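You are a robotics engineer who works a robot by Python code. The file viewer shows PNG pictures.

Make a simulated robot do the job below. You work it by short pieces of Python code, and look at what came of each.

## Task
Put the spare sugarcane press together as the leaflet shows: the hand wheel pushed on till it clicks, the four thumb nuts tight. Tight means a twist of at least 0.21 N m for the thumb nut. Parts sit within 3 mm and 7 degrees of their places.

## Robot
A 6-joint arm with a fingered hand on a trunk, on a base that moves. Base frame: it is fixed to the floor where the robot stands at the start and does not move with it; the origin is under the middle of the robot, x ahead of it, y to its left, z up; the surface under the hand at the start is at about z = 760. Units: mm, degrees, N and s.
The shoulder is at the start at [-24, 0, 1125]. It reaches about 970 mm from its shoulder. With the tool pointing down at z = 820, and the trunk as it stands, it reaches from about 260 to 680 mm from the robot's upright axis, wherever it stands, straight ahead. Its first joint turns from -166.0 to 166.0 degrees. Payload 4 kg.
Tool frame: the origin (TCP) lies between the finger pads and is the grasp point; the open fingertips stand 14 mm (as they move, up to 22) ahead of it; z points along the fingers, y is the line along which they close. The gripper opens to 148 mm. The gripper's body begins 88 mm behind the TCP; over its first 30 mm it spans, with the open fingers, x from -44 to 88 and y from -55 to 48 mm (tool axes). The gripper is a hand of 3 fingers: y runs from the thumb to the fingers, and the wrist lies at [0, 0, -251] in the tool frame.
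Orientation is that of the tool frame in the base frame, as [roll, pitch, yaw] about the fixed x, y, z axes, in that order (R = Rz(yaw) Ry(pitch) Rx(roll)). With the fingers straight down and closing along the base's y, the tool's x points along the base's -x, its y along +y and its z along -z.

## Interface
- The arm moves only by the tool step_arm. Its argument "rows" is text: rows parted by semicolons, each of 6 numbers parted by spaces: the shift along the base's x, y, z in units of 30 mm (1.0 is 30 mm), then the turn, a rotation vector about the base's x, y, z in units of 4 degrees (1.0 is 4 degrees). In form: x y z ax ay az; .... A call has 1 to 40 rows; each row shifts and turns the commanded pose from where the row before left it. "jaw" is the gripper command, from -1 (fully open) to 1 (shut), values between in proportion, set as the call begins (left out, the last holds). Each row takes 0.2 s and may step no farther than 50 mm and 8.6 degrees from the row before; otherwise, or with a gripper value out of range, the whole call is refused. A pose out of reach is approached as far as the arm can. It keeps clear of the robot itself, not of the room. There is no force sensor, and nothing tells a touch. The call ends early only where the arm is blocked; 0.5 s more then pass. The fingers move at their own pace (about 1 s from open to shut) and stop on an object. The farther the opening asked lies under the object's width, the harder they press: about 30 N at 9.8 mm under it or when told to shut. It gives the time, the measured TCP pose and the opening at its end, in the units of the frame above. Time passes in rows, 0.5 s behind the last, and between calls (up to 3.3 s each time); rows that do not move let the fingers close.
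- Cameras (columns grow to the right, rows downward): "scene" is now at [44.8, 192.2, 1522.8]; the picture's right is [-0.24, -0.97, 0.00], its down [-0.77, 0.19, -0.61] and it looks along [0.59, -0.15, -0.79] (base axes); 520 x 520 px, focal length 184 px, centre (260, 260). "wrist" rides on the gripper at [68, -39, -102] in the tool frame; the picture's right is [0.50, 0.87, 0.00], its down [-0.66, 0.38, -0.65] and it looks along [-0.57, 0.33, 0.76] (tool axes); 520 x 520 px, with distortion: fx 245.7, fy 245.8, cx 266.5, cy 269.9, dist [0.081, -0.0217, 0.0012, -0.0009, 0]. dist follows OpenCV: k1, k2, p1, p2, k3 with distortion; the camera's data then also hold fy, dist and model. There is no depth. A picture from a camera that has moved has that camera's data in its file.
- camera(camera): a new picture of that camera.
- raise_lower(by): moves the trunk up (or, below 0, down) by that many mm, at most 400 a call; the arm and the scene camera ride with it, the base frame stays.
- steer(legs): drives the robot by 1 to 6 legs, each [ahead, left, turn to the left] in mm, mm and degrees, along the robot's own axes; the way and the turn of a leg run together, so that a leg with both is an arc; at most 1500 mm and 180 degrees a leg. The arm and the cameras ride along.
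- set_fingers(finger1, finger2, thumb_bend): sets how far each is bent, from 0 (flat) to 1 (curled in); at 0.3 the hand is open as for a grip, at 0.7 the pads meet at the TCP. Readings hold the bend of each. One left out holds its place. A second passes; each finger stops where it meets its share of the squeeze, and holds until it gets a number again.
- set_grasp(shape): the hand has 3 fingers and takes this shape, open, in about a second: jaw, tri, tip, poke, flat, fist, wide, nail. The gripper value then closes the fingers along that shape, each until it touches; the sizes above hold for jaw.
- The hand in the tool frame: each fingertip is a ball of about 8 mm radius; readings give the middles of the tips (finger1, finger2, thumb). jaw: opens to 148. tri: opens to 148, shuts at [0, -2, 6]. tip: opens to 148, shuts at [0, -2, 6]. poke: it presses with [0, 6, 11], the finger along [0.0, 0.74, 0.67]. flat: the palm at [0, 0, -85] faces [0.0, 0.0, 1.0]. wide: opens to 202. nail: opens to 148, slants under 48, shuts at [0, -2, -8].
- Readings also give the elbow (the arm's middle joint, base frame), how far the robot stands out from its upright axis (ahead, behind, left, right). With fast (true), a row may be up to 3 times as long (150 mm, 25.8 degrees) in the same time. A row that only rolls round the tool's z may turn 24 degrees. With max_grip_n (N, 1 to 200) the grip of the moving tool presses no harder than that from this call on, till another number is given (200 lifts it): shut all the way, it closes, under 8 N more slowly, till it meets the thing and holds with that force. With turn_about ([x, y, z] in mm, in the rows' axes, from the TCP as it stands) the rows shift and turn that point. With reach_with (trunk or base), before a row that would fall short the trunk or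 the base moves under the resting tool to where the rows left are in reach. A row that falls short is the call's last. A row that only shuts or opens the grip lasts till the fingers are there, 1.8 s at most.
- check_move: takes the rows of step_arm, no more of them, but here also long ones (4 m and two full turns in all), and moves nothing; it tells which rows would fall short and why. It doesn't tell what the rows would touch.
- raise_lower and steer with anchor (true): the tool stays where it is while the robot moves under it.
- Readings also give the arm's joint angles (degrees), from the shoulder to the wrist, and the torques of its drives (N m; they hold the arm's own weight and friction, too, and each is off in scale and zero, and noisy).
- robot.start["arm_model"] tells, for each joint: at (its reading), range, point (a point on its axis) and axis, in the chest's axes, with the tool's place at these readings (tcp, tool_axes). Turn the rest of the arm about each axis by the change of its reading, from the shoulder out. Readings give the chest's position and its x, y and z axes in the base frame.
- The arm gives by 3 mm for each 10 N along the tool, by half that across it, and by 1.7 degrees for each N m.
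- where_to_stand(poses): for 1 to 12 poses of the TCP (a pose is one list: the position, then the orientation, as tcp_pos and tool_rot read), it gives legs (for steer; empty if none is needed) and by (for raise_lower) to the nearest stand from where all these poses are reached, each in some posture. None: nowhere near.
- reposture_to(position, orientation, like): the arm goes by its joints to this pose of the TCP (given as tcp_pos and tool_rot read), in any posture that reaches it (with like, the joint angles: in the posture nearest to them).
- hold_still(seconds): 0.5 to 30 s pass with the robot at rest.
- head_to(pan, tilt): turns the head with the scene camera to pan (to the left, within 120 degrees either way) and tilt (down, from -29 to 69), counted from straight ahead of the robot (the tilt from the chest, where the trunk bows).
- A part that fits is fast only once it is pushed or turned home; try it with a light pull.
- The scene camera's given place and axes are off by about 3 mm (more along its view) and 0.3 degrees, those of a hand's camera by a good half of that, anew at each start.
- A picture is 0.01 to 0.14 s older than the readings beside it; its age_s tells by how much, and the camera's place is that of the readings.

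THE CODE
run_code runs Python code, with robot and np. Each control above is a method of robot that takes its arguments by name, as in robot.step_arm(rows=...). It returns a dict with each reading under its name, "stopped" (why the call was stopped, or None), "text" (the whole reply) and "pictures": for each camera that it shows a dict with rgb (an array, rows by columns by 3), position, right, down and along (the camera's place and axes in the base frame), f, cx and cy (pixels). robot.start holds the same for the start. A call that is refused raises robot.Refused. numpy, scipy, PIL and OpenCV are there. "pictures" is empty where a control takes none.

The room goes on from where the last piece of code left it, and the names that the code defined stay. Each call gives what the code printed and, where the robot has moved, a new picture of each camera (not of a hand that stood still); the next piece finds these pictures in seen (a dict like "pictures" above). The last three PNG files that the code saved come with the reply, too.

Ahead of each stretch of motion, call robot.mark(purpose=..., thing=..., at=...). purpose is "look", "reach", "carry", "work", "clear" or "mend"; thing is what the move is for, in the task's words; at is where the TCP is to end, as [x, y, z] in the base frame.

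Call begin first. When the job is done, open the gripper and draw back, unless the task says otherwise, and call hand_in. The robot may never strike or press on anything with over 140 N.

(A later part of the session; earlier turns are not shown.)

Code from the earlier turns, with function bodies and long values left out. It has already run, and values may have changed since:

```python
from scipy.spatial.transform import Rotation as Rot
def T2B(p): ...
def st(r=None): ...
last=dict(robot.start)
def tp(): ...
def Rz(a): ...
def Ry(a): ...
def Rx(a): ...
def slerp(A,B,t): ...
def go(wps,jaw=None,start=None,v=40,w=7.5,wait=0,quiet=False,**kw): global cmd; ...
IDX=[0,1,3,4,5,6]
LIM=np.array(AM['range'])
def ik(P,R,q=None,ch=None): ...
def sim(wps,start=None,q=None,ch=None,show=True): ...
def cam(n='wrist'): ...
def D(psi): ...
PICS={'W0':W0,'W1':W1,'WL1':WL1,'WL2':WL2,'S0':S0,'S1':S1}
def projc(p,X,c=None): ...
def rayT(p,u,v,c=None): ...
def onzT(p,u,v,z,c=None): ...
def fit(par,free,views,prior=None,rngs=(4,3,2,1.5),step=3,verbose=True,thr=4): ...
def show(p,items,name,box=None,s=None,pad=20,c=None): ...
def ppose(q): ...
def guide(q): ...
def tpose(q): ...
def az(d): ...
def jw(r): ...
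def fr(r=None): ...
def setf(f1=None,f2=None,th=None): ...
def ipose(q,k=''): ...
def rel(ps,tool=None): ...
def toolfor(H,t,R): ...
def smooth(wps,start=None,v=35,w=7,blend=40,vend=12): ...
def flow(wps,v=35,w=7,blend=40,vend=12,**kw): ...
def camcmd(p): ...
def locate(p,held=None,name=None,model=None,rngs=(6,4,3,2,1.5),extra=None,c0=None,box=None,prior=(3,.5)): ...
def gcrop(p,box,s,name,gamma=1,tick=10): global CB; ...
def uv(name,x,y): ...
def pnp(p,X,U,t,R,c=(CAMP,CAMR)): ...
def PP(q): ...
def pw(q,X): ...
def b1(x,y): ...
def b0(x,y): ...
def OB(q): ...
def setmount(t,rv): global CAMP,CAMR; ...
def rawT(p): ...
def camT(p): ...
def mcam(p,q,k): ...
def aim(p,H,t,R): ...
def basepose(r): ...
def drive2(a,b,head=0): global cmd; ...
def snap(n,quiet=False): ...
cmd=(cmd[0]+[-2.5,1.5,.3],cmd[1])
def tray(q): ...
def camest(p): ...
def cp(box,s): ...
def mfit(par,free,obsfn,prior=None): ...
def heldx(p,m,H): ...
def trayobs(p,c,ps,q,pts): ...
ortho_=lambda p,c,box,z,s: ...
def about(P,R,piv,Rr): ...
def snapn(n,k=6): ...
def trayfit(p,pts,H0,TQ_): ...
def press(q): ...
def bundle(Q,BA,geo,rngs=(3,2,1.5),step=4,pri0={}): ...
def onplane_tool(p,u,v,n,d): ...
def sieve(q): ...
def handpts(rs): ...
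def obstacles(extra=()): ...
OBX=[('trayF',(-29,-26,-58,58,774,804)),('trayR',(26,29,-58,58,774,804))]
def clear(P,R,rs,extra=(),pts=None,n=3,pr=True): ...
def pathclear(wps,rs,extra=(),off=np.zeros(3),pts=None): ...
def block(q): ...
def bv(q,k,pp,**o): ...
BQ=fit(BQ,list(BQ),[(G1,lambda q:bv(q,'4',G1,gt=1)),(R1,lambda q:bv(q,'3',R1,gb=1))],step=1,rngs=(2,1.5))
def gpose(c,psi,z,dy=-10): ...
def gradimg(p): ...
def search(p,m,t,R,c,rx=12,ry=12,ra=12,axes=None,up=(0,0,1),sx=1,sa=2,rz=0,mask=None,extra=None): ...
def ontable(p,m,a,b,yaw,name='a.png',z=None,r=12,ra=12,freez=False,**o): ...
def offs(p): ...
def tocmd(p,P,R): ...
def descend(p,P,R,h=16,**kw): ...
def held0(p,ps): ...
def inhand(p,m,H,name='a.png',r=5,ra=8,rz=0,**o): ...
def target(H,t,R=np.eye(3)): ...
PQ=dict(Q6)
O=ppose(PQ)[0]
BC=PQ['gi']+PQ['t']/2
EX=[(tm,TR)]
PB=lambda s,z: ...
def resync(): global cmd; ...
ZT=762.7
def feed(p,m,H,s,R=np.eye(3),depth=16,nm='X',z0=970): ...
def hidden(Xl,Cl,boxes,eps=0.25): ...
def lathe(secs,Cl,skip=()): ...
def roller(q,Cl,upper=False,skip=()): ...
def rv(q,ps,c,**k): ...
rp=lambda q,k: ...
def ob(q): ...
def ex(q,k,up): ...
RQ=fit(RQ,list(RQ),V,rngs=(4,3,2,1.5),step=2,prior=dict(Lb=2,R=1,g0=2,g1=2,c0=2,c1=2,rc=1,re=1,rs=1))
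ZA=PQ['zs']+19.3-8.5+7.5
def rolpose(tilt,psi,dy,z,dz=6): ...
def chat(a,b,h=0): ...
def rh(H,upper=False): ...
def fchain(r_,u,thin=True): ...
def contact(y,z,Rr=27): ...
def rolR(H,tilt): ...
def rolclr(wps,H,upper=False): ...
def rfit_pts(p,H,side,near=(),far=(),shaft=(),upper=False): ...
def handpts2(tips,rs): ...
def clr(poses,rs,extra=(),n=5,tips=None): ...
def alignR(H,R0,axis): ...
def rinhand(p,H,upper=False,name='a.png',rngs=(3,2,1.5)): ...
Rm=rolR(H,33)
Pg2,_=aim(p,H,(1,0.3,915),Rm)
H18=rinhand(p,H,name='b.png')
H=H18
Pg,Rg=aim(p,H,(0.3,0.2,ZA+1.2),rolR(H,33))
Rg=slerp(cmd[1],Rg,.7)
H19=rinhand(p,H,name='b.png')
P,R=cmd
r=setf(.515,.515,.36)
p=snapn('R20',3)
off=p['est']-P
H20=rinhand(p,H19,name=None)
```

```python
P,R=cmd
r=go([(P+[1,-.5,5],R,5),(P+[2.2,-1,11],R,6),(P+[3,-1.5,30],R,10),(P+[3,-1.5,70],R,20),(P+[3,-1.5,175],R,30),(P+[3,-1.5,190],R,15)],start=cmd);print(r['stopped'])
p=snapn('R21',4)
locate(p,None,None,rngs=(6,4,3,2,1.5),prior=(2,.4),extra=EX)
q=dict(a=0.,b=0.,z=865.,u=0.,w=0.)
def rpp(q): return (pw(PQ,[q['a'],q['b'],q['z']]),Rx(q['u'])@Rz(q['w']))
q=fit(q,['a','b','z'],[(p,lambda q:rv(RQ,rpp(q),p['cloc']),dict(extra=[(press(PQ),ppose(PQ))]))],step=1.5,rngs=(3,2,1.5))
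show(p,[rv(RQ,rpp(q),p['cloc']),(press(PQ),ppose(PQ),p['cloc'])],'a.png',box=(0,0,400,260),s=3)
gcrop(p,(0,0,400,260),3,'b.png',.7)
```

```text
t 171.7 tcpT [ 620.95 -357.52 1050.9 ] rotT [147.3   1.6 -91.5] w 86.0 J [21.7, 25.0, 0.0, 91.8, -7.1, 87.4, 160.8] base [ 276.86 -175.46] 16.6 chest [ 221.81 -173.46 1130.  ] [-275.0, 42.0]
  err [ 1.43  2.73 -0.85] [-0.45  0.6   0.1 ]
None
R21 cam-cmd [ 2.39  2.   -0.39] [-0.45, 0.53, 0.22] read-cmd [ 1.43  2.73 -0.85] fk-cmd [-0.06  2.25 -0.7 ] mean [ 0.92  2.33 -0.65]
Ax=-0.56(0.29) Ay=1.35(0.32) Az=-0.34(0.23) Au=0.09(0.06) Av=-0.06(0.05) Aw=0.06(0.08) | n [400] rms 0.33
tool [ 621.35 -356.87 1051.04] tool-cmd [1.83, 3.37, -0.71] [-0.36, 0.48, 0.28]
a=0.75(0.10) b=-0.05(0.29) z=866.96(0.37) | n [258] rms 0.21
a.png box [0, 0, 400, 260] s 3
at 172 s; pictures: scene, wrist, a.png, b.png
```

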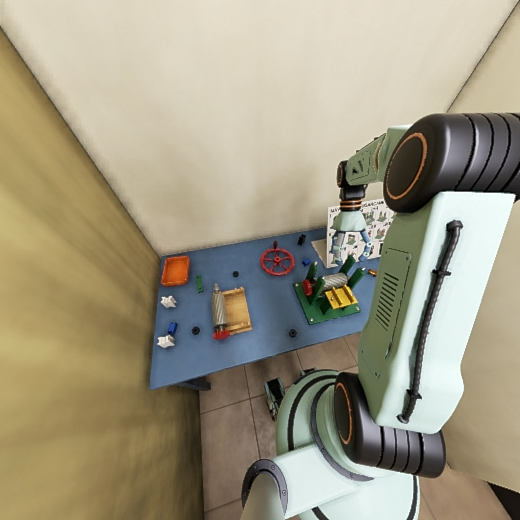

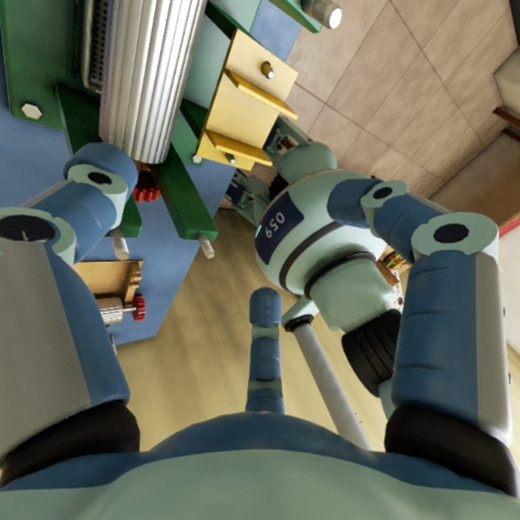

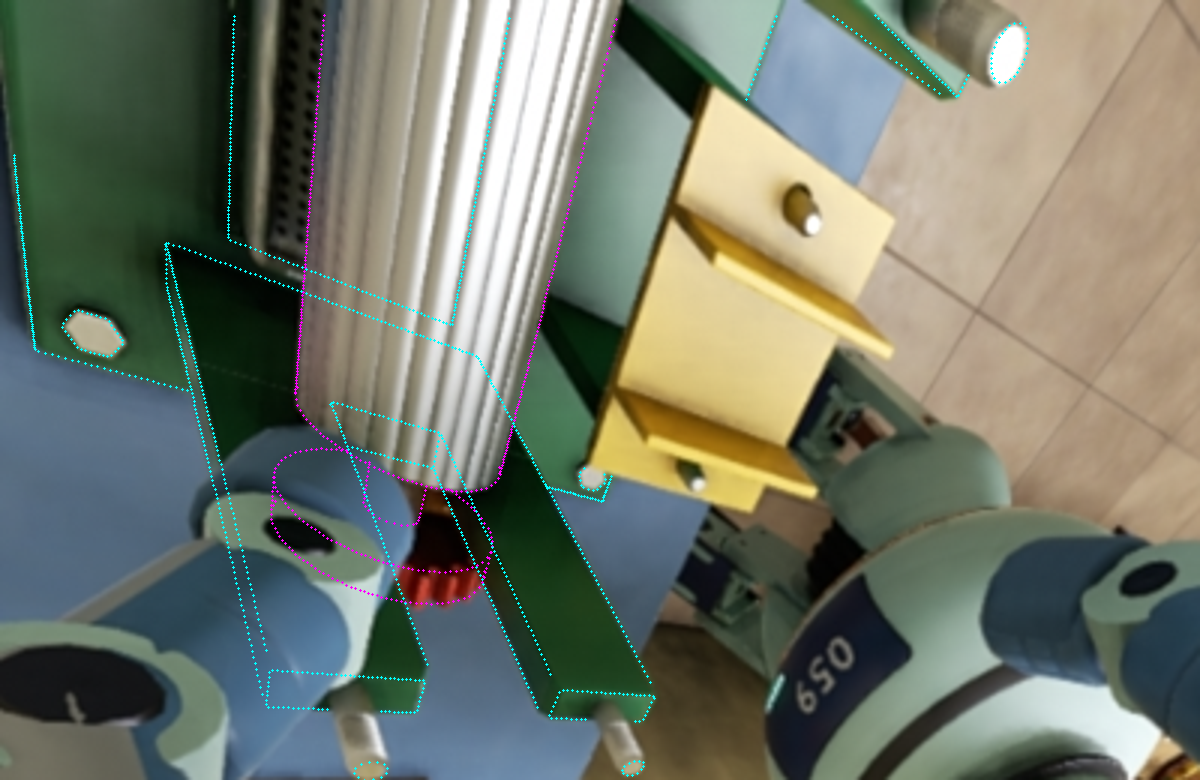

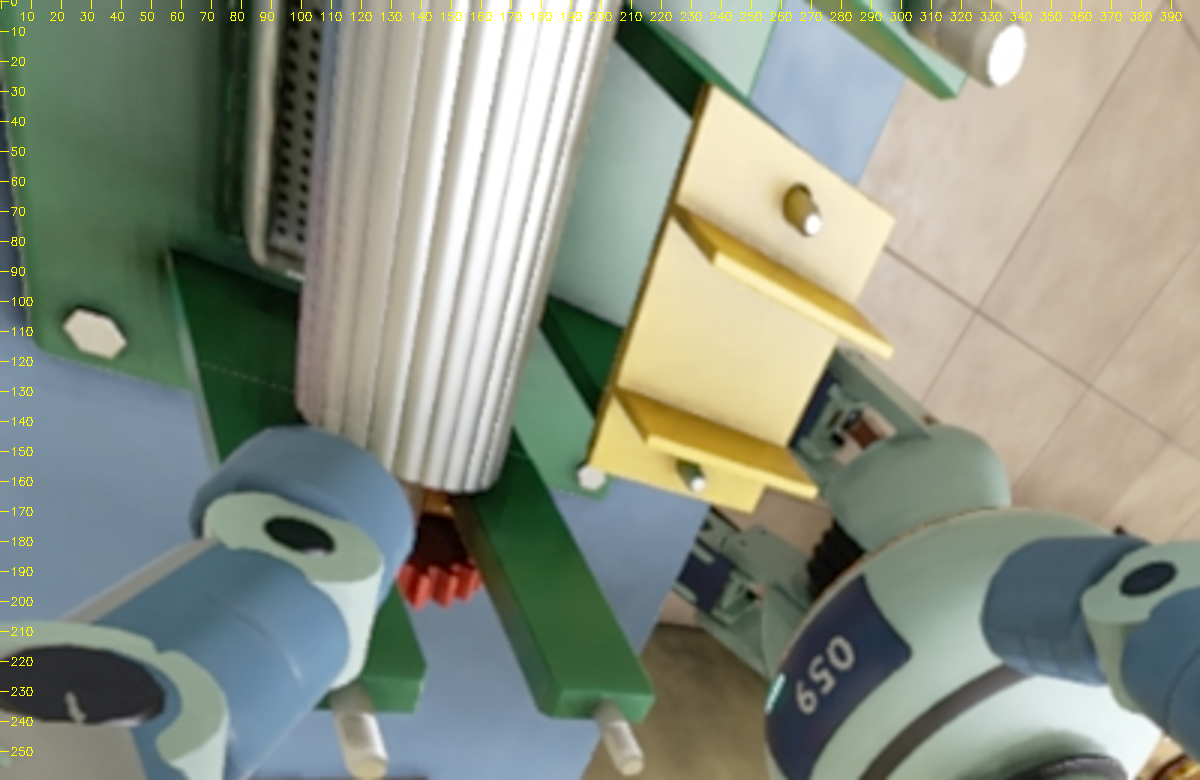

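```python
ZA=866.5
s=cam('scene');acc=s['rgb'].astype(float)
for i in range(7): acc+=cam('scene')['rgb']
s['rgb']=(acc/8).round().astype(np.uint8);PICS['S5']=s
gcrop(s,(145,250,225,365),9,'a.png',1.0)
cands=[]
for n,p in PICS.items():
    if 'cmd' not in p: continue
    try:
        c=camest(p)
    except Exception as e: continue
    for nm,X in (('w1',(755,305,790)),('w2',(590,310,790))):
        X=np.array(X,float);d=c[1].T@(X-c[0])
        u=projc(p,X,c)[0]
        if d[2]>0 and abs(d[0]/d[2])<1.2 and abs(d[1]/d[2])<1.2 and 5<u[0]<515 and 5<u[1]<400: cands.append((nm,n,u.round().tolist(),int(np.linalg.norm(d))))
print(sorted(cands,key=lambda x:x[3])[:25])
```

```text
[('w2', 'B1', [476.0, 78.0], 163), ('w1', '_', [443.0, 300.0], 666), ('w1', 'R17', [7.0, 372.0], 797), ('w1', 'R21', [6.0, 371.0], 804), ('w2', 'R17', [104.0, 349.0], 809), ('w2', 'R21', [103.0, 349.0], 815), ('w1', 'C4', [508.0, 364.0], 853), ('w1', 'C3', [504.0, 357.0], 860), ('w1', 'both_in', [485.0, 339.0], 881)]
at 172 s; pictures: a.png
```

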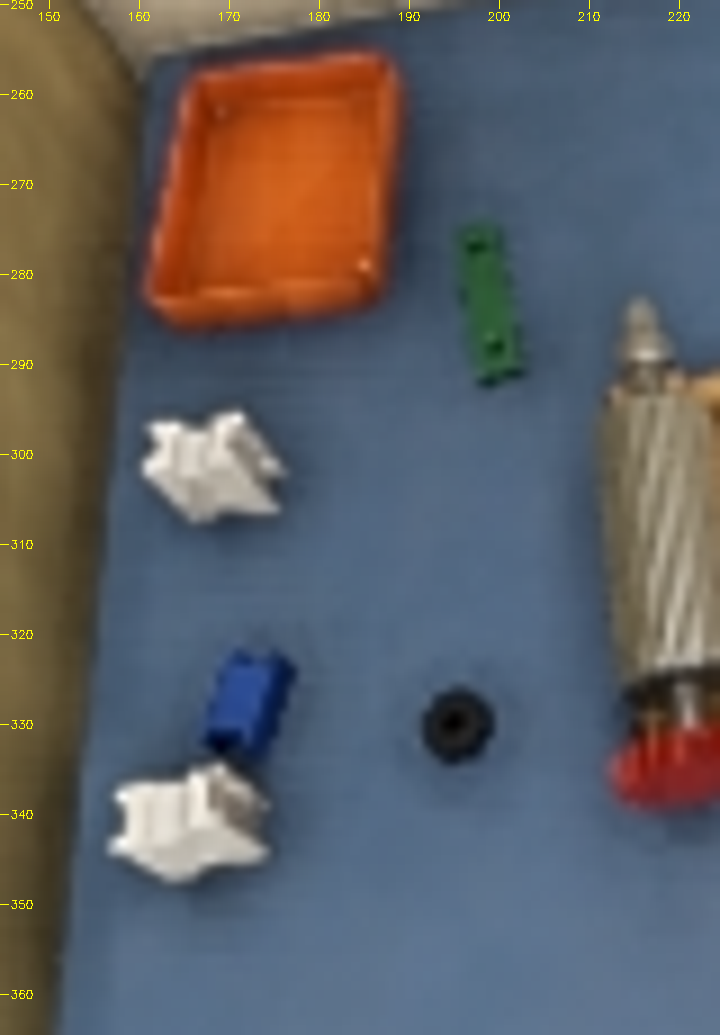

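```python
c=camT(s);print(c[0])
WQ=dict(BQ,H=55,gt=1,gb=1);whm=block(WQ);blm=block(dict(BQ,H=26,g=0))
q=fit(dict(RQ),['a2','b2'],[(s,lambda q:rv(q,rp(q,'2'),c,upper=True),{})],step=1,rngs=(2,1.5))
res={}
for nm,m,a,b,y in (('w1',whm,755,305,-90),('w2',whm,590,310,-100),('b1',blm,630,298,-20)):
    t,R=search(s,m,np.array([a,b,ZT]),Rz(y),c,30,30,30,sx=2,sa=4)
    qq=dict(a=t[0],b=t[1],z=ZT,yaw=np.degrees(np.arctan2(R[1,0],R[0,0])))
    qq=fit(qq,['a','b','yaw'],[(s,lambda q:(m,tpose(q),c),{})],step=.7,rngs=(1.5,1.5));res[nm]=(m,tpose(qq),c)
show(s,list(res.values()),'a.png',box=(150,285,200,355),s=14)
```

```text
[ 322.43   18.21 1522.8 ]
a2=649.31(0.42) b2=109.99(0.35) | n [240] rms 0.31
a=744.98(0.80) b=315.00(0.64) yaw=-95.35(1.86) | n [129] rms 0.35
a=581.86(0.49) b=316.07(0.53) yaw=-87.14(1.44) | n [135] rms 0.34
a=608.54(0.67) b=302.42(0.73) yaw=-57.13(2.74) | n [91] rms 0.37
a.png box [150, 285, 200, 355] s 14
at 172 s; pictures: a.png
```

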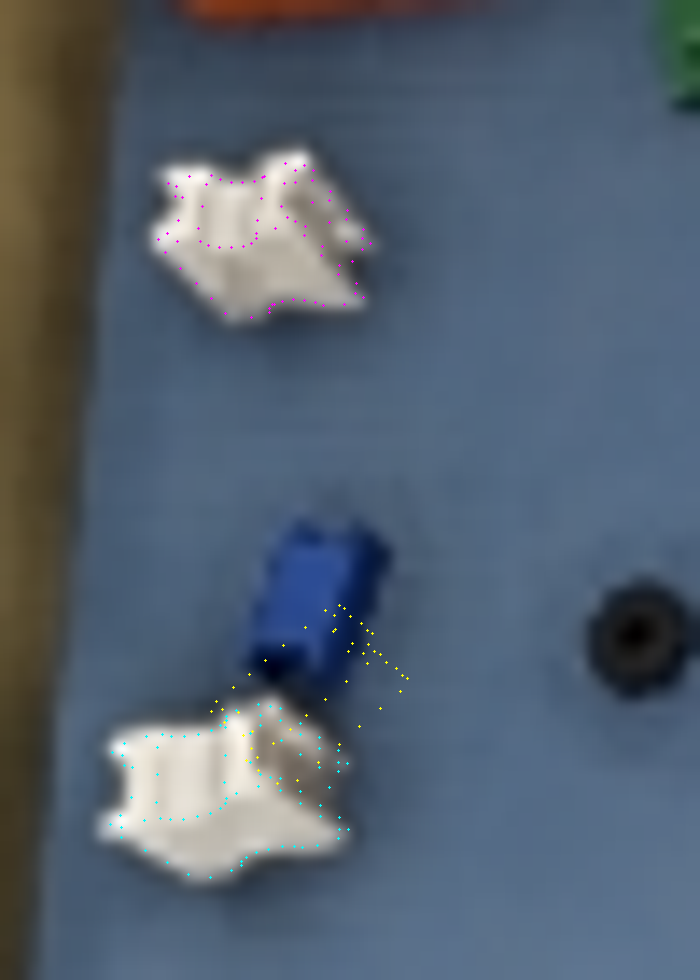

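```python
for n in ['B1','B2','B3','B4','B5','B6','B7','B8','B9','C1','C2','C3','C4','C5']:
    p=PICS[n];print(n,p['rd']['fingertips'],p['rd']['bend'],p['cmd'][0].round(0))
print(cmd[0],last['joint angles'])
Pw1=np.array([729,309,808.]);Pw2=np.array([566,310,808.])
for psi in (85,-95):
    print('psi',psi)
    q_=np.array([-35,40,0,100,0,30,-psi-90+35.]);
    for P_ in (Pw1,Pw2):
        qq,e=ik(P_,D(psi),q_);print(qq[IDX],round(e,1))
for psi in (0,180,-180):
    qq,e=ik(O+[0,0,1000],D(psi),np.array([20,20,0,110,0,40,-psi-110.]));print(psi,qq[IDX],round(e,1))
print(LIM)
```

```text
B1 [[29.1, 16.7, 6.2], [-29.0, 17.0, 6.5], [0.4, -34.6, 6.4]] [0.56, 0.56, 0.56] [512. 227. 823.]
B2 [[29.1, 16.7, 6.2], [-29.0, 17.0, 6.5], [0.4, -34.6, 6.4]] [0.56, 0.56, 0.56] [506. 219. 778.]
B3 [[18.8, 12.3, 6.7], [-16.0, 9.6, 6.0], [0.5, -23.3, 6.1]] [0.62, 0.64, 0.62] [506. 219. 778.]
B4 [[15.3, 8.4, 6.4], [-16.9, 11.2, 7.3], [-0.2, -18.4, 4.7]] [0.65, 0.63, 0.63] [506. 219. 778.]
B5 [[23.3, 12.9, 6.3], [-22.3, 12.5, 6.2], [-0.4, -36.4, 7.1]] [0.6, 0.6, 0.55] [506. 219. 805.]
B6 [[13.1, 8.6, 6.1], [-13.7, 7.0, 6.5], [0.2, -36.4, 5.6]] [0.66, 0.66, 0.54] [504. 200. 776.]
B7 [[13.1, 12.3, 6.0], [-14.3, 12.0, 6.5], [-0.1, -22.1, 6.0]] [0.65, 0.64, 0.63] [504. 200. 776.]
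B8 [[13.0, 10.7, 5.1], [-13.0, 11.2, 4.2], [-0.1, -22.1, 6.0]] [0.65, 0.65, 0.63] [ 629. -293.  995.]
B9 [[13.0, 10.7, 5.1], [-13.0, 11.2, 4.2], [-0.1, -22.1, 6.0]] [0.65, 0.65, 0.63] [ 630. -293.  984.]
C1 [[12.5, 7.1, 5.3], [-12.8, 8.5, 5.7], [-0.1, -36.5, 5.9]] [0.66, 0.66, 0.55] [ 667. -860.  818.]
C2 [[14.3, 11.3, 5.8], [-13.8, 11.6, 6.4], [-0.3, -21.4, 5.3]] [0.65, 0.65, 0.63] [ 666. -859.  777.]
C3 [[13.6, 11.3, 6.4], [-13.8, 11.6, 6.4], [-0.3, -21.4, 5.3]] [0.65, 0.65, 0.62] [ 633. -438.  988.]
C4 [[13.6, 11.3, 6.4], [-14.6, 9.8, 5.9], [-0.3, -21.4, 5.3]] [0.65, 0.65, 0.62] [ 631. -438.  967.]
C5 [[18.5, 11.0, 6.1], [-18.0, 11.4, 5.4], [-0.5, -35.9, 6.3]] [0.63, 0.63, 0.55] [ 631. -438.  912.]
[ 619.53 -360.24 1051.75] [21.7, 25.0, 0.0, 91.8, -7.1, 87.4, 160.8]
psi 85
[ -45.28   65.76   51.25   -6.38   57.8  -126.83] 0.0
[ -56.71   51.71   85.48  -10.11   39.07 -110.91] 0.0
psi -95
[-45.29  65.76  51.24  -6.38  57.81  53.18] 0.0
[-56.72  51.72  85.47 -10.11  39.07  69.1 ] 0.0
0 [  27.67   11.81  116.55    4.99   45.01 -121.26] 0.0
180 [  27.66   11.82  116.54    4.98   45.01 -301.25] 0.0
-180 [ 27.66  11.82 116.54   4.98  45.01  58.75] 0.0
[[-164.  164.]
 [ -84.  118.]
 [   0.    0.]
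 [   2.  147.]
 [-164.  164.]
 [-115.  115.]
 [-172.  172.]]
at 172 s; pictures: none, as the robot has not moved
```

```python
s=PICS['S5'];c=camT(s)
gcrop(s,(110,200,230,420),5,'a.png',0.7)
for u in [(160.5,257),(156.5,305),(152,350),(149.5,388)]: print(u,onzT(s,*u,ZT,c))
# the corner line of the two walls, taken at the back wall a=1040
for u in [(157,252),(120,196),(80,137),(40,78)]:
    C,d=rayT(s,*u,c);t=(1040-C[0])/d[0];print(u,(C+t*d).round(0))
```

```text
(160.5, 257) [1035.88  380.41  762.7 ]
(156.5, 305) [757.8  377.04 762.7 ]
(152, 350) [571.38 377.54 762.7 ]
(149.5, 388) [448.43 373.58 762.7 ]
(157, 252) [1040.  383.  800.]
(120, 196) [1040.  377. 1123.]
(80, 137) [1040.  377. 1317.]
(40, 78) [1040.  376. 1440.]
at 172 s; pictures: a.png
```

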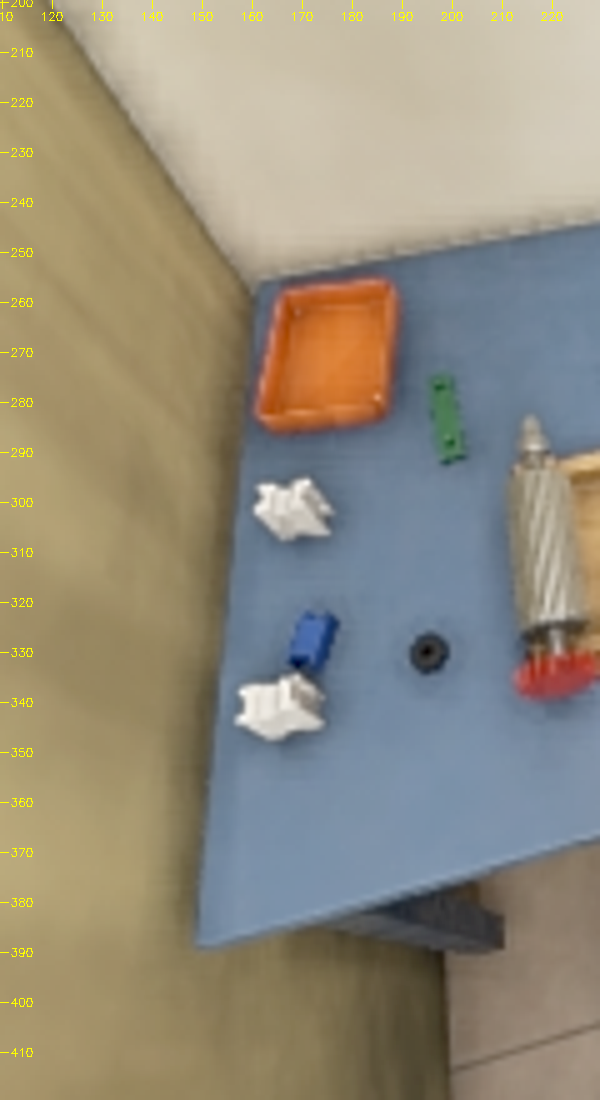

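```python
def gpose2(c,psi,zc,dy,th):
    R=D(psi)@Ry(th);return np.array([c[0],c[1],zc])-R@[0,dy,6],R
Pg,Rg=gpose2([743.3,309],-95,ZT+39,-13.5,25)
P,R=cmd
wps=[(np.array([640,-190,1050.]),Ry(15)@D(-215)),(np.array([700,60,975.]),D(-135)@Ry(15)),(Pg+[-8,-60,75],Rg),(Pg+[0,-5,48],Rg)]
sim(wps+[(Pg,Rg)],start=cmd)
S=smooth(wps,cmd,40,7)
hp=handpts((44,44,72));print('max b',max((hp[:,:3]@R_.T+P_)[:,1].max()+11 for P_,R_,_ in S+[(Pg,Rg,0)]));pathclear(S,(44,44,72))
robot.mark(purpose='reach',thing='white spacer',at=T2B(Pg).tolist())
r=flow(wps,v=40,jaw=jw(30),max_grip_n=11);print(r['stopped'])
setf(.66,.66,.545)
p=snapn('P1',5)
q=ontable(p,whm,743.3,309,-95,freez=False);gcrop(p,(0,0,520,520),2,'b.png',.8)
```

```text
[ 640. -190. 1050.] [  1.92  10.84 108.46  -0.34  68.1  122.97] 
[700.  60. 975.] [-26.15  17.31 114.63   3.66  27.13  67.22] 
[748.53 245.3  882.14] [-33.1   44.37  85.68  30.66  31.77  12.43] 
[756.53 300.3  855.14] [-36.8   52.3   74.57  26.56  33.18  20.02] 
[756.53 305.3  807.14] [-36.82  57.88  72.02  28.82  30.49  17.37] 
max b 352.41700157609563
min clearance [(18.1, [626.0, -308.0, 1051.0]), (26.1, [623.0, -329.0, 1051.0])]
t 178.6 tcpT [756.4  302.39 856.7 ] rotT [179.5 -25.4  85. ] w 43.0 J [-37.0, 52.1, 0.0, 75.1, 26.9, 32.3, 19.9] base [ 276.86 -175.46] 16.6 chest [ 221.72 -173.43 1130.  ] [-275.0, 42.0]
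  err [-0.13  2.1   1.56] [ 0.36 -0.49 -0.21]
None
bend [0.65, 0.65, 0.54] r,z [[17.8, 6.2], [16.3, 5.5], [37.6, 6.0]] w 33.1
P1 cam-cmd [ 0.68  2.   -0.23] [0.36, -0.49, -0.07] read-cmd [-0.07  2.29  1.36] fk-cmd [-0.64  2.04  1.09] mean [-0.34  2.11  0.74]
a=740.33(0.07) b=305.74(0.06) yaw=-96.55(0.25) | n [299] rms 0.39
a.png box [189, 172, 271, 267] s 8
at 180 s; pictures: scene, wrist, a.png, b.png
```

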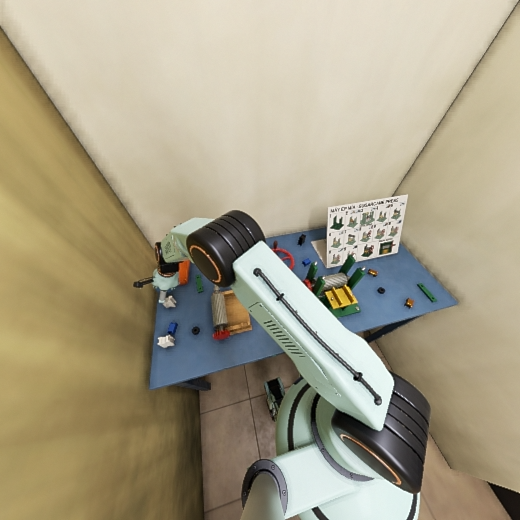

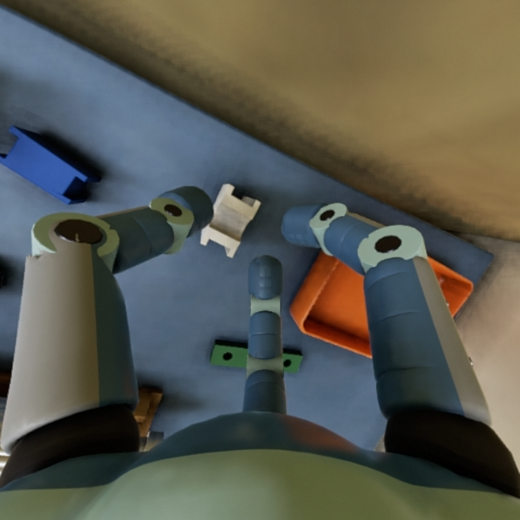

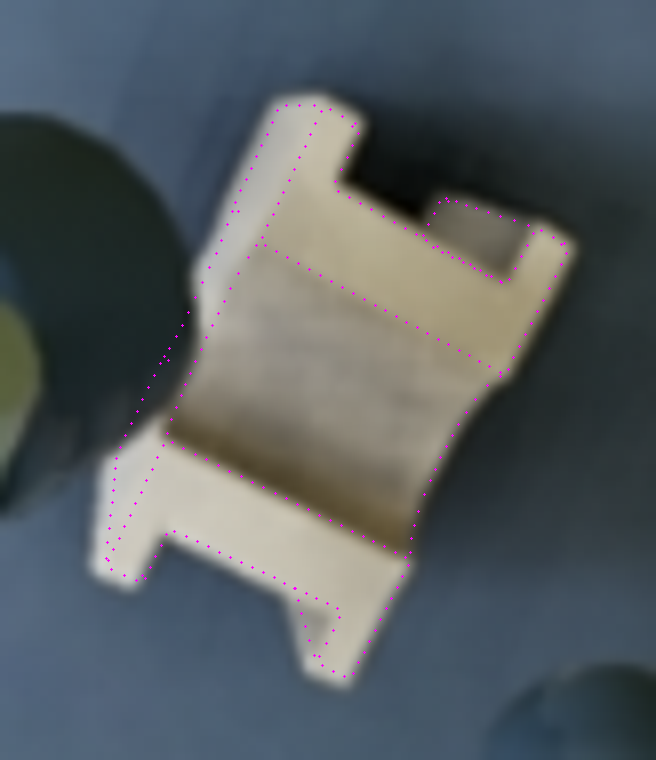

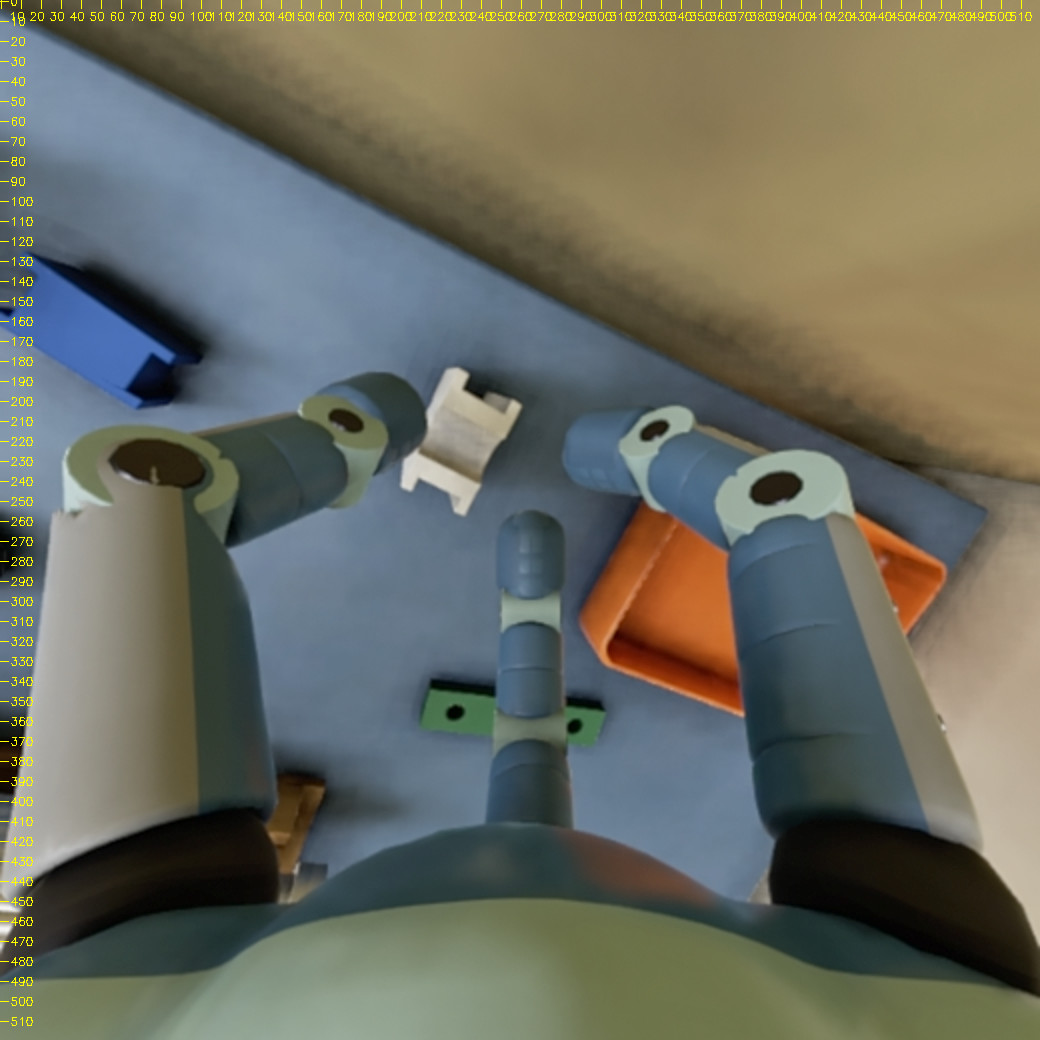

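```python
p=PICS['P1'];c=camest(p)
q0_=dict(WQ,a=q['a'],b=q['b'],yaw=q['yaw'],z=ZT)
q1_=fit(q0_,['a','b','yaw','H','g'],[(p,lambda q:(block(q),tpose(q),c),{})],step=1,rngs=(2.5,2,1.5))
q2_=fit(q1_,['a','b','yaw','L','W','l','w','g'],[(p,lambda q:(block(q),tpose(q),c),{})],step=1,rngs=(2,1.5))
show(p,[(block(q1_),tpose(q1_),c)],'a.png',pad=12,s=8)
gcrop(seen['scene'],(115,215,225,325),8,'b.png',.8)
for u in [(30,17),(250,145),(440,236),(492,255)]: print(onzT(p,*u,ZT,c))
qb=dict(BQ,H=26,g=0,a=628,b=293,yaw=-25,z=ZT)
t,R=search(p,block(qb),np.array([628,293,ZT]),Rz(-25),c,16,16,16);qb.update(a=t[0],b=t[1],yaw=np.degrees(np.arctan2(R[1,0],R[0,0])))
qb=fit(qb,['a','b','yaw','H'],[(p,lambda q:(block(q),tpose(q),c),{})],step=1,rngs=(5,4,3,2,1.5))
show(p,[(block(qb),tpose(qb),c)],'c.png',pad=12,s=8)
```

```text
a=739.48(0.08) b=306.15(0.05) yaw=-97.38(0.20) H=60.83(0.41) g=8.09(0.07) | n [301] rms 0.22
a=739.46(0.05) b=306.15(0.04) yaw=-97.32(0.17) L=19.59(0.08) W=10.70(0.06) l=14.69(0.07) w=7.24(0.08) g=8.09(0.07) | n [303] rms 0.18
a.png box [188, 171, 272, 269] s 8
[603.79 368.5  762.7 ]
[741.59 361.59 762.7 ]
[954.78 361.98 762.7 ]
[1031.33  366.52  762.7 ]
a=631.33(0.16) b=293.22(0.06) yaw=-18.42(0.15) H=25.51(0.33) | n [397] rms 0.24
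c.png box [0, 113, 114, 216] s 8
at 180 s; pictures: a.png, b.png, c.png
```

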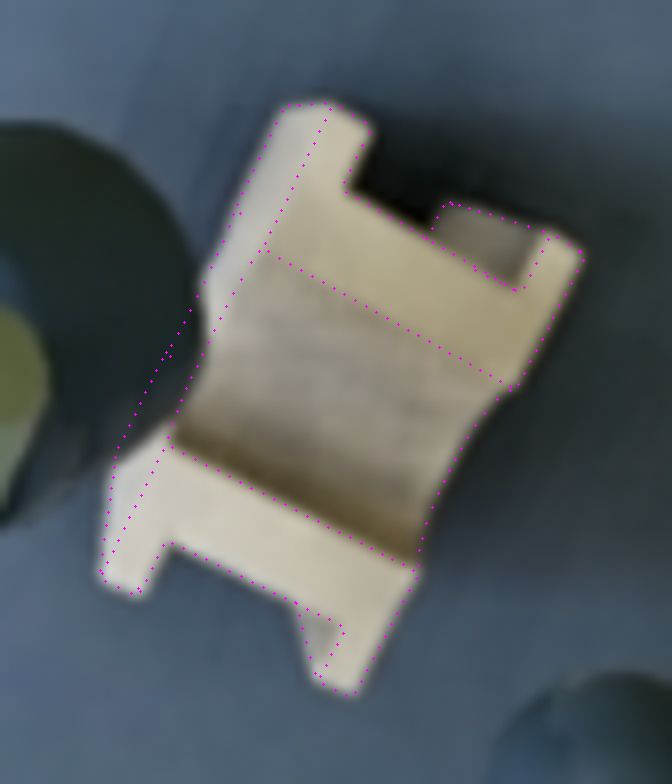

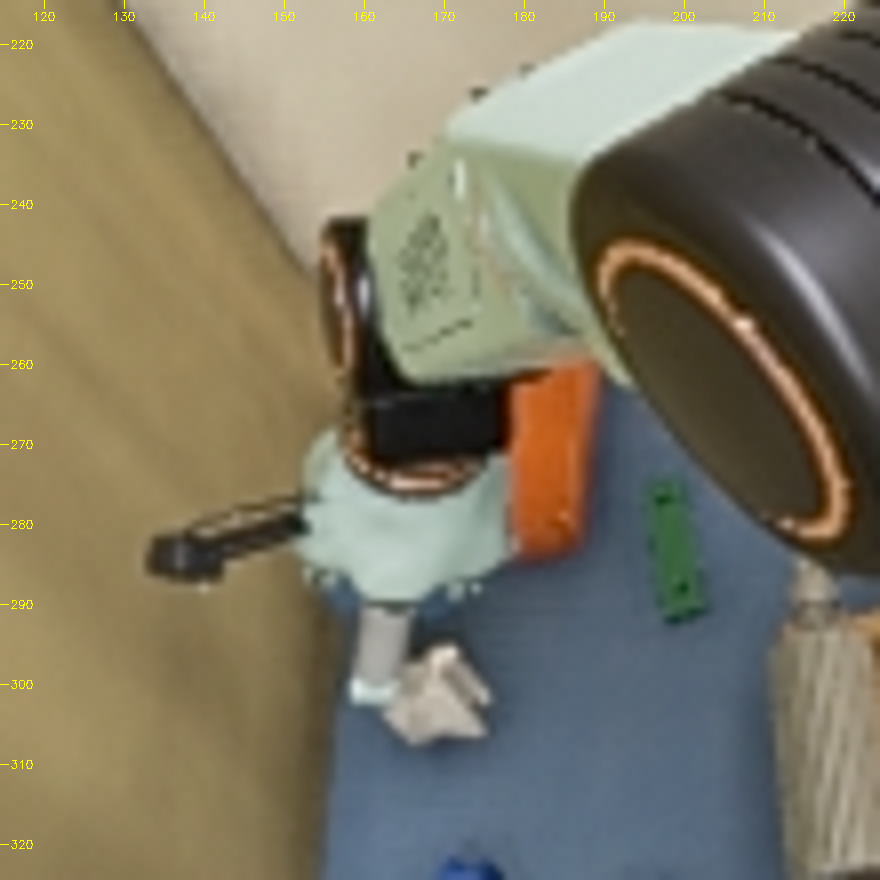

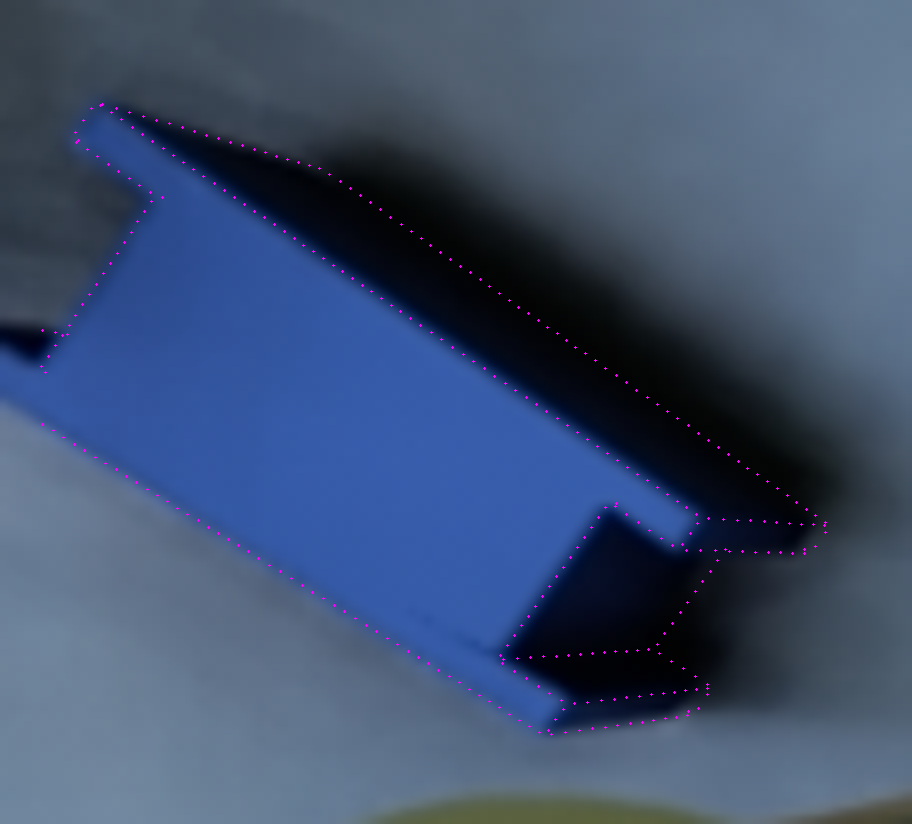

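```python
s=seen['scene'];cs=camT(s);P,R=tp()
Cw=camest(p)[0];print('cam',Cw,projc(s,Cw+[1.7,6,0],cs))
for u in [(133,284),(141,284),(137,287),(137,281)]:
    C,d=rayT(s,*u,cs);t=(Cw[2]+8-C[2])/d[2];print(u,(C+t*d-[1.7,6,0]).round(0))
hp=handpts((16,16,37));X=hp[hp[:,4]==4,:3]@R.T+P;print(X.min(0),X.max(0))
```

```text
cam [720.32 321.74 976.85] [[142.68 285.08]]
(133, 284) [727. 349. 985.]
(141, 284) [720. 323. 985.]
(137, 287) [711. 334. 985.]
(137, 281) [736. 338. 985.]
[707.78 295.35 964.14] [736.36 331.12 992.54]
at 180 s; pictures: none, as the robot has not moved
```

```python
WQ.update(H=58,g=8.2,w=7.4);whm=block(WQ);BLQ=dict(BQ,H=25.5,g=0,w=7.4);blm=block(BLQ)
qw=fit(dict(a=739.8,b=306,yaw=-97.3,z=ZT),['a','b','yaw'],[(p,lambda q:(whm,tpose(q),c),{})],step=1,rngs=(2,1.5))
def pick_tall(p,qw,th):
    Pg,Rg=tocmd(p,*gpose2([qw['a'],qw['b']],qw['yaw'],ZT+42,-14,th));Pg2,_=tocmd(p,*gpose2([qw['a'],qw['b']],qw['yaw'],ZT+42,-10.8,th))
    r=go([(Pg+[0,0,28],Rg,18),(Pg+[0,0,3],Rg,12),(Pg2,Rg,3)],start=cmd);print(r['stopped'],r['fingertips'])
    r=setf(None,None,.635);print(r['fingertips'])
pick_tall(p,qw,25)
p=snapn('P2',4)
H0=held0(p,tpose(qw));print(H0[0])
H=inhand(p,whm,(H0[0]+[0,2.5,0],H0[1]));print(Rot.from_matrix(H0[1].T@H[1]).as_rotvec(degrees=True))
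```

```text
a=739.88(0.05) b=305.97(0.05) yaw=-97.11(0.20) | n [300] rms 0.29
t 181.3 tcpT [751.06 302.01 809.3 ] rotT [179.5 -25.4  82.9] w 32.8 J [-37.1, 56.1, 0.0, 75.9, 30.5, 27.1, 17.5] base [ 276.86 -175.46] 16.6 chest [ 221.84 -173.36 1130.  ] [-275.0, 42.0]
  err [ 0.44  2.   -0.1 ] [ 0.59 -0.84 -0.25]
None [[14.4, 7.6, 5.6], [-14.3, 7.8, 5.5], [0.0, -37.6, 6.0]]
bend [0.65, 0.65, 0.63] r,z [[17.7, 7.0], [17.3, 6.1], [24.2, 6.8]] w 21.0
[[14.5, 10.1, 7.0], [-14.3, 9.7, 6.1], [-0.1, -24.2, 6.8]]
P2 cam-cmd [ 2.24  2.84 -0.29] [0.62, -0.87, -0.02] read-cmd [0.22 1.97 0.2 ] fk-cmd [ 0.27  1.17 -0.02] mean [ 0.58  1.99 -0.03]
[-17.55 -11.92  43.26]
x=-16.29(0.18) y=-8.89(0.15) z=42.65(0.30) u=0.98(0.14) v=-0.02(0.16) w=-0.05(0.21) | n [170] rms 0.22
a.png box [194, 168, 317, 307] s 8
H [-16.29  -8.89  42.65] [  1.18 -25.24  -0.17]
[-0.87 -0.03  0.46]
at 183 s; pictures: scene, wrist, a.png
```

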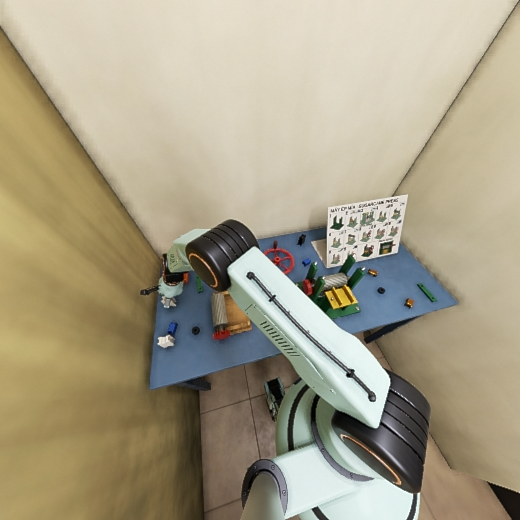

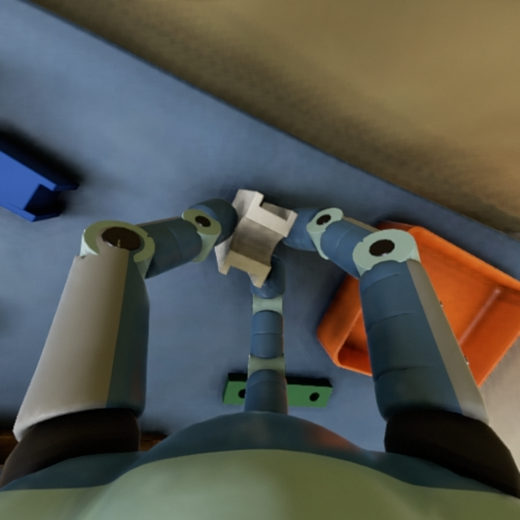

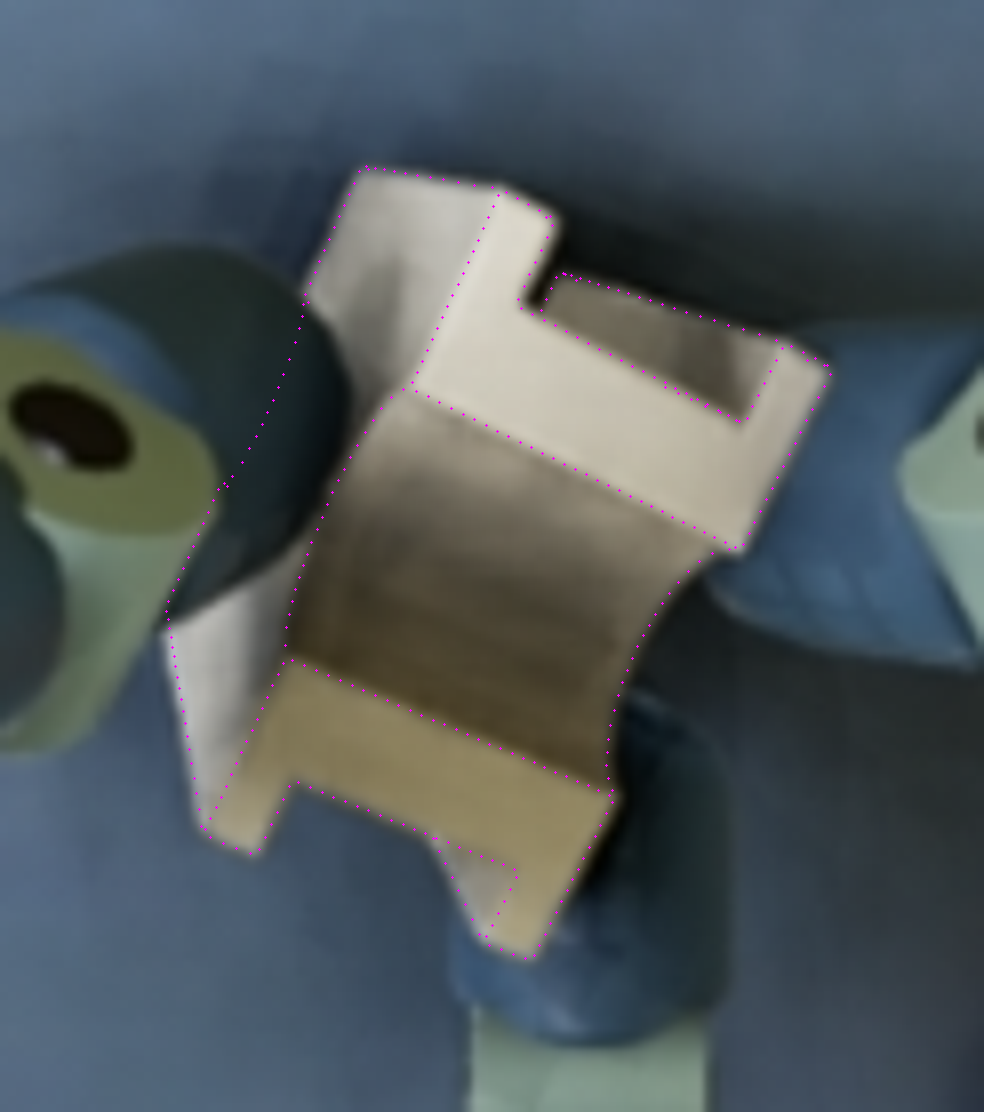

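```python
OBX+= [('lowroll',(-19,19,-66,66,ZA-27,ZA+27)),('lowroll',(-27,27,-66,66,ZA-19,ZA+19)),('lowgear',(-16,16,91,106,ZA-31,ZA+31)),('lowgear',(-31,31,91,106,ZA-22,ZA+22))]
Pt,Rt=target(H,(0,-BC,977),np.eye(3))
P,R=cmd
wps=[(P+[0,-8,70],R),(np.array([700,120,1010.]),slerp(R,Rt,.35)),(Pt+[0,170,45],slerp(R,Rt,.9)),(Pt+[0,0,42],Rt),(Pt,Rt)]
sim(wps+[target(H,(0,-BC,875))],start=cmd)
for z in (885,878,872,866): print(z,clr([target(H,(0,-BC,z))],(17,17,24),n=5,tips=last['fingertips']))
def blkpts(H,q):
    X=np.array([[x,y,z] for x in (-q['L'],0,q['L']) for y in (-q['W'],0,q['W']) for z in (0,q['H'])]);return np.c_[X@H[1].T+H[0],np.zeros((len(X),2))]
S=smooth(wps,cmd,38,7,blend=30,vend=9);pathclear(S,None,pts=blkpts(H,WQ));pathclear(S,(17,17,24))
robot.mark(purpose='carry',thing='white spacer',at=T2B(target(H,(0,-BC,875))[0]).tolist())
r=flow(wps,v=38,blend=30,vend=9);print(r['stopped'],r['fingertips'])
p=snapn('P3',4);H=inhand(p,whm,H,None,r=3,ra=4)
EX2=EX+[(roller(RQ,np.array([0,0,300.])),(pw(PQ,[0,0,ZA]),np.eye(3)))]
locate(p,(whm,H),'a.png',rngs=(6,4,3,2,1.5),prior=(1.5,.2),box=(150,60,380,340),extra=EX2)
```

```text
[750.63 292.01 879.4 ] [-36.92  48.35  78.15  25.38  33.04  23.21] 
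[ 700.  120. 1010.] [-22.83  26.33  94.3   26.64  57.3  -19.86] 
[ 635.71 -266.17 1067.69] [ 13.71  17.41  98.08   0.91  82.45 -94.65] 
[ 635.71 -436.17 1064.69] [  29.68   26.41   84.78   -7.69   84.84 -118.  ] 
[ 635.71 -436.17 1022.69] [  29.39   29.14   87.54   -7.71   79.44 -116.99] 
[ 635.71 -436.17  920.69] [  28.71   37.81   90.86   -7.99   67.63 -114.69] 
885 [('post/tip', 2.5), ('post/mid', 7.4), ('stud/mid', 15.4), ('lowroll/tip', 15.7), ('stud/body', 15.8)]
878 [('post/tip', 2.5), ('post/mid', 7.4), ('lowroll/tip', 8.7), ('stud/body', 9.2), ('stud/mid', 16.4)]
872 [('post/tip', 2.5), ('lowroll/tip', 2.7), ('stud/body', 4.1), ('post/mid', 7.4), ('post/prox', 15.0)]
866 [('lowroll/tip', -3.3), ('stud/body', 0.2), ('post/tip', 2.5), ('post/mid', 7.4), ('post/prox', 14.0)]
min clearance [(8.3, [636.0, -436.0, 1023.0]), (8.3, [636.0, -436.0, 1032.0])]
min clearance [(16.5, [636.0, -436.0, 1023.0]), (23.5, [636.0, -436.0, 1032.0])]
t 188.7 tcpT [ 636.09 -436.18 1020.2 ] rotT [ 178.   -25.5 -179.8] w 20.5 J [29.7, 29.5, 0.0, 87.2, -7.3, 80.0, -117.4] base [ 276.86 -175.46] 16.6 chest [ 221.84 -173.36 1130.  ] [-275.0, 42.0]
  err [ 0.37 -0.02 -2.49] [ 0.7   0.27 -0.16]
None [[13.3, 8.3, 8.0], [-13.6, 8.9, 7.1], [0.8, -23.0, 7.2]]
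P3 cam-cmd [ 2.58  0.86 -0.37] [0.66, 0.29, -0.09] read-cmd [ 0.37 -0.02 -2.49] fk-cmd [-1.13 -0.27 -0.87] mean [ 0.27  0.19 -1.24]
x=-16.43(0.20) y=-9.06(0.16) z=41.97(0.33) u=0.74(0.14) v=-0.05(0.19) w=0.10(0.21) | n [150] rms 0.23
H [-16.43  -9.06  41.97] [  1.94 -25.28  -0.24]
Ax=-1.13(0.27) Ay=-0.39(0.23) Az=0.89(0.25) Au=-0.36(0.05) Av=0.07(0.05) Aw=-0.06(0.07) | n [188] rms 0.33
tool [ 637.05 -436.46 1022.93] tool-cmd [1.33, -0.29, 0.25] [0.31, 0.36, -0.16]
held rel press [1.43, -79.35, 977.78] [-0.41, 0.32, 0.07]
a.png box [150, 60, 380, 340] s 4.29
at 189 s; pictures: scene, wrist, a.png
```

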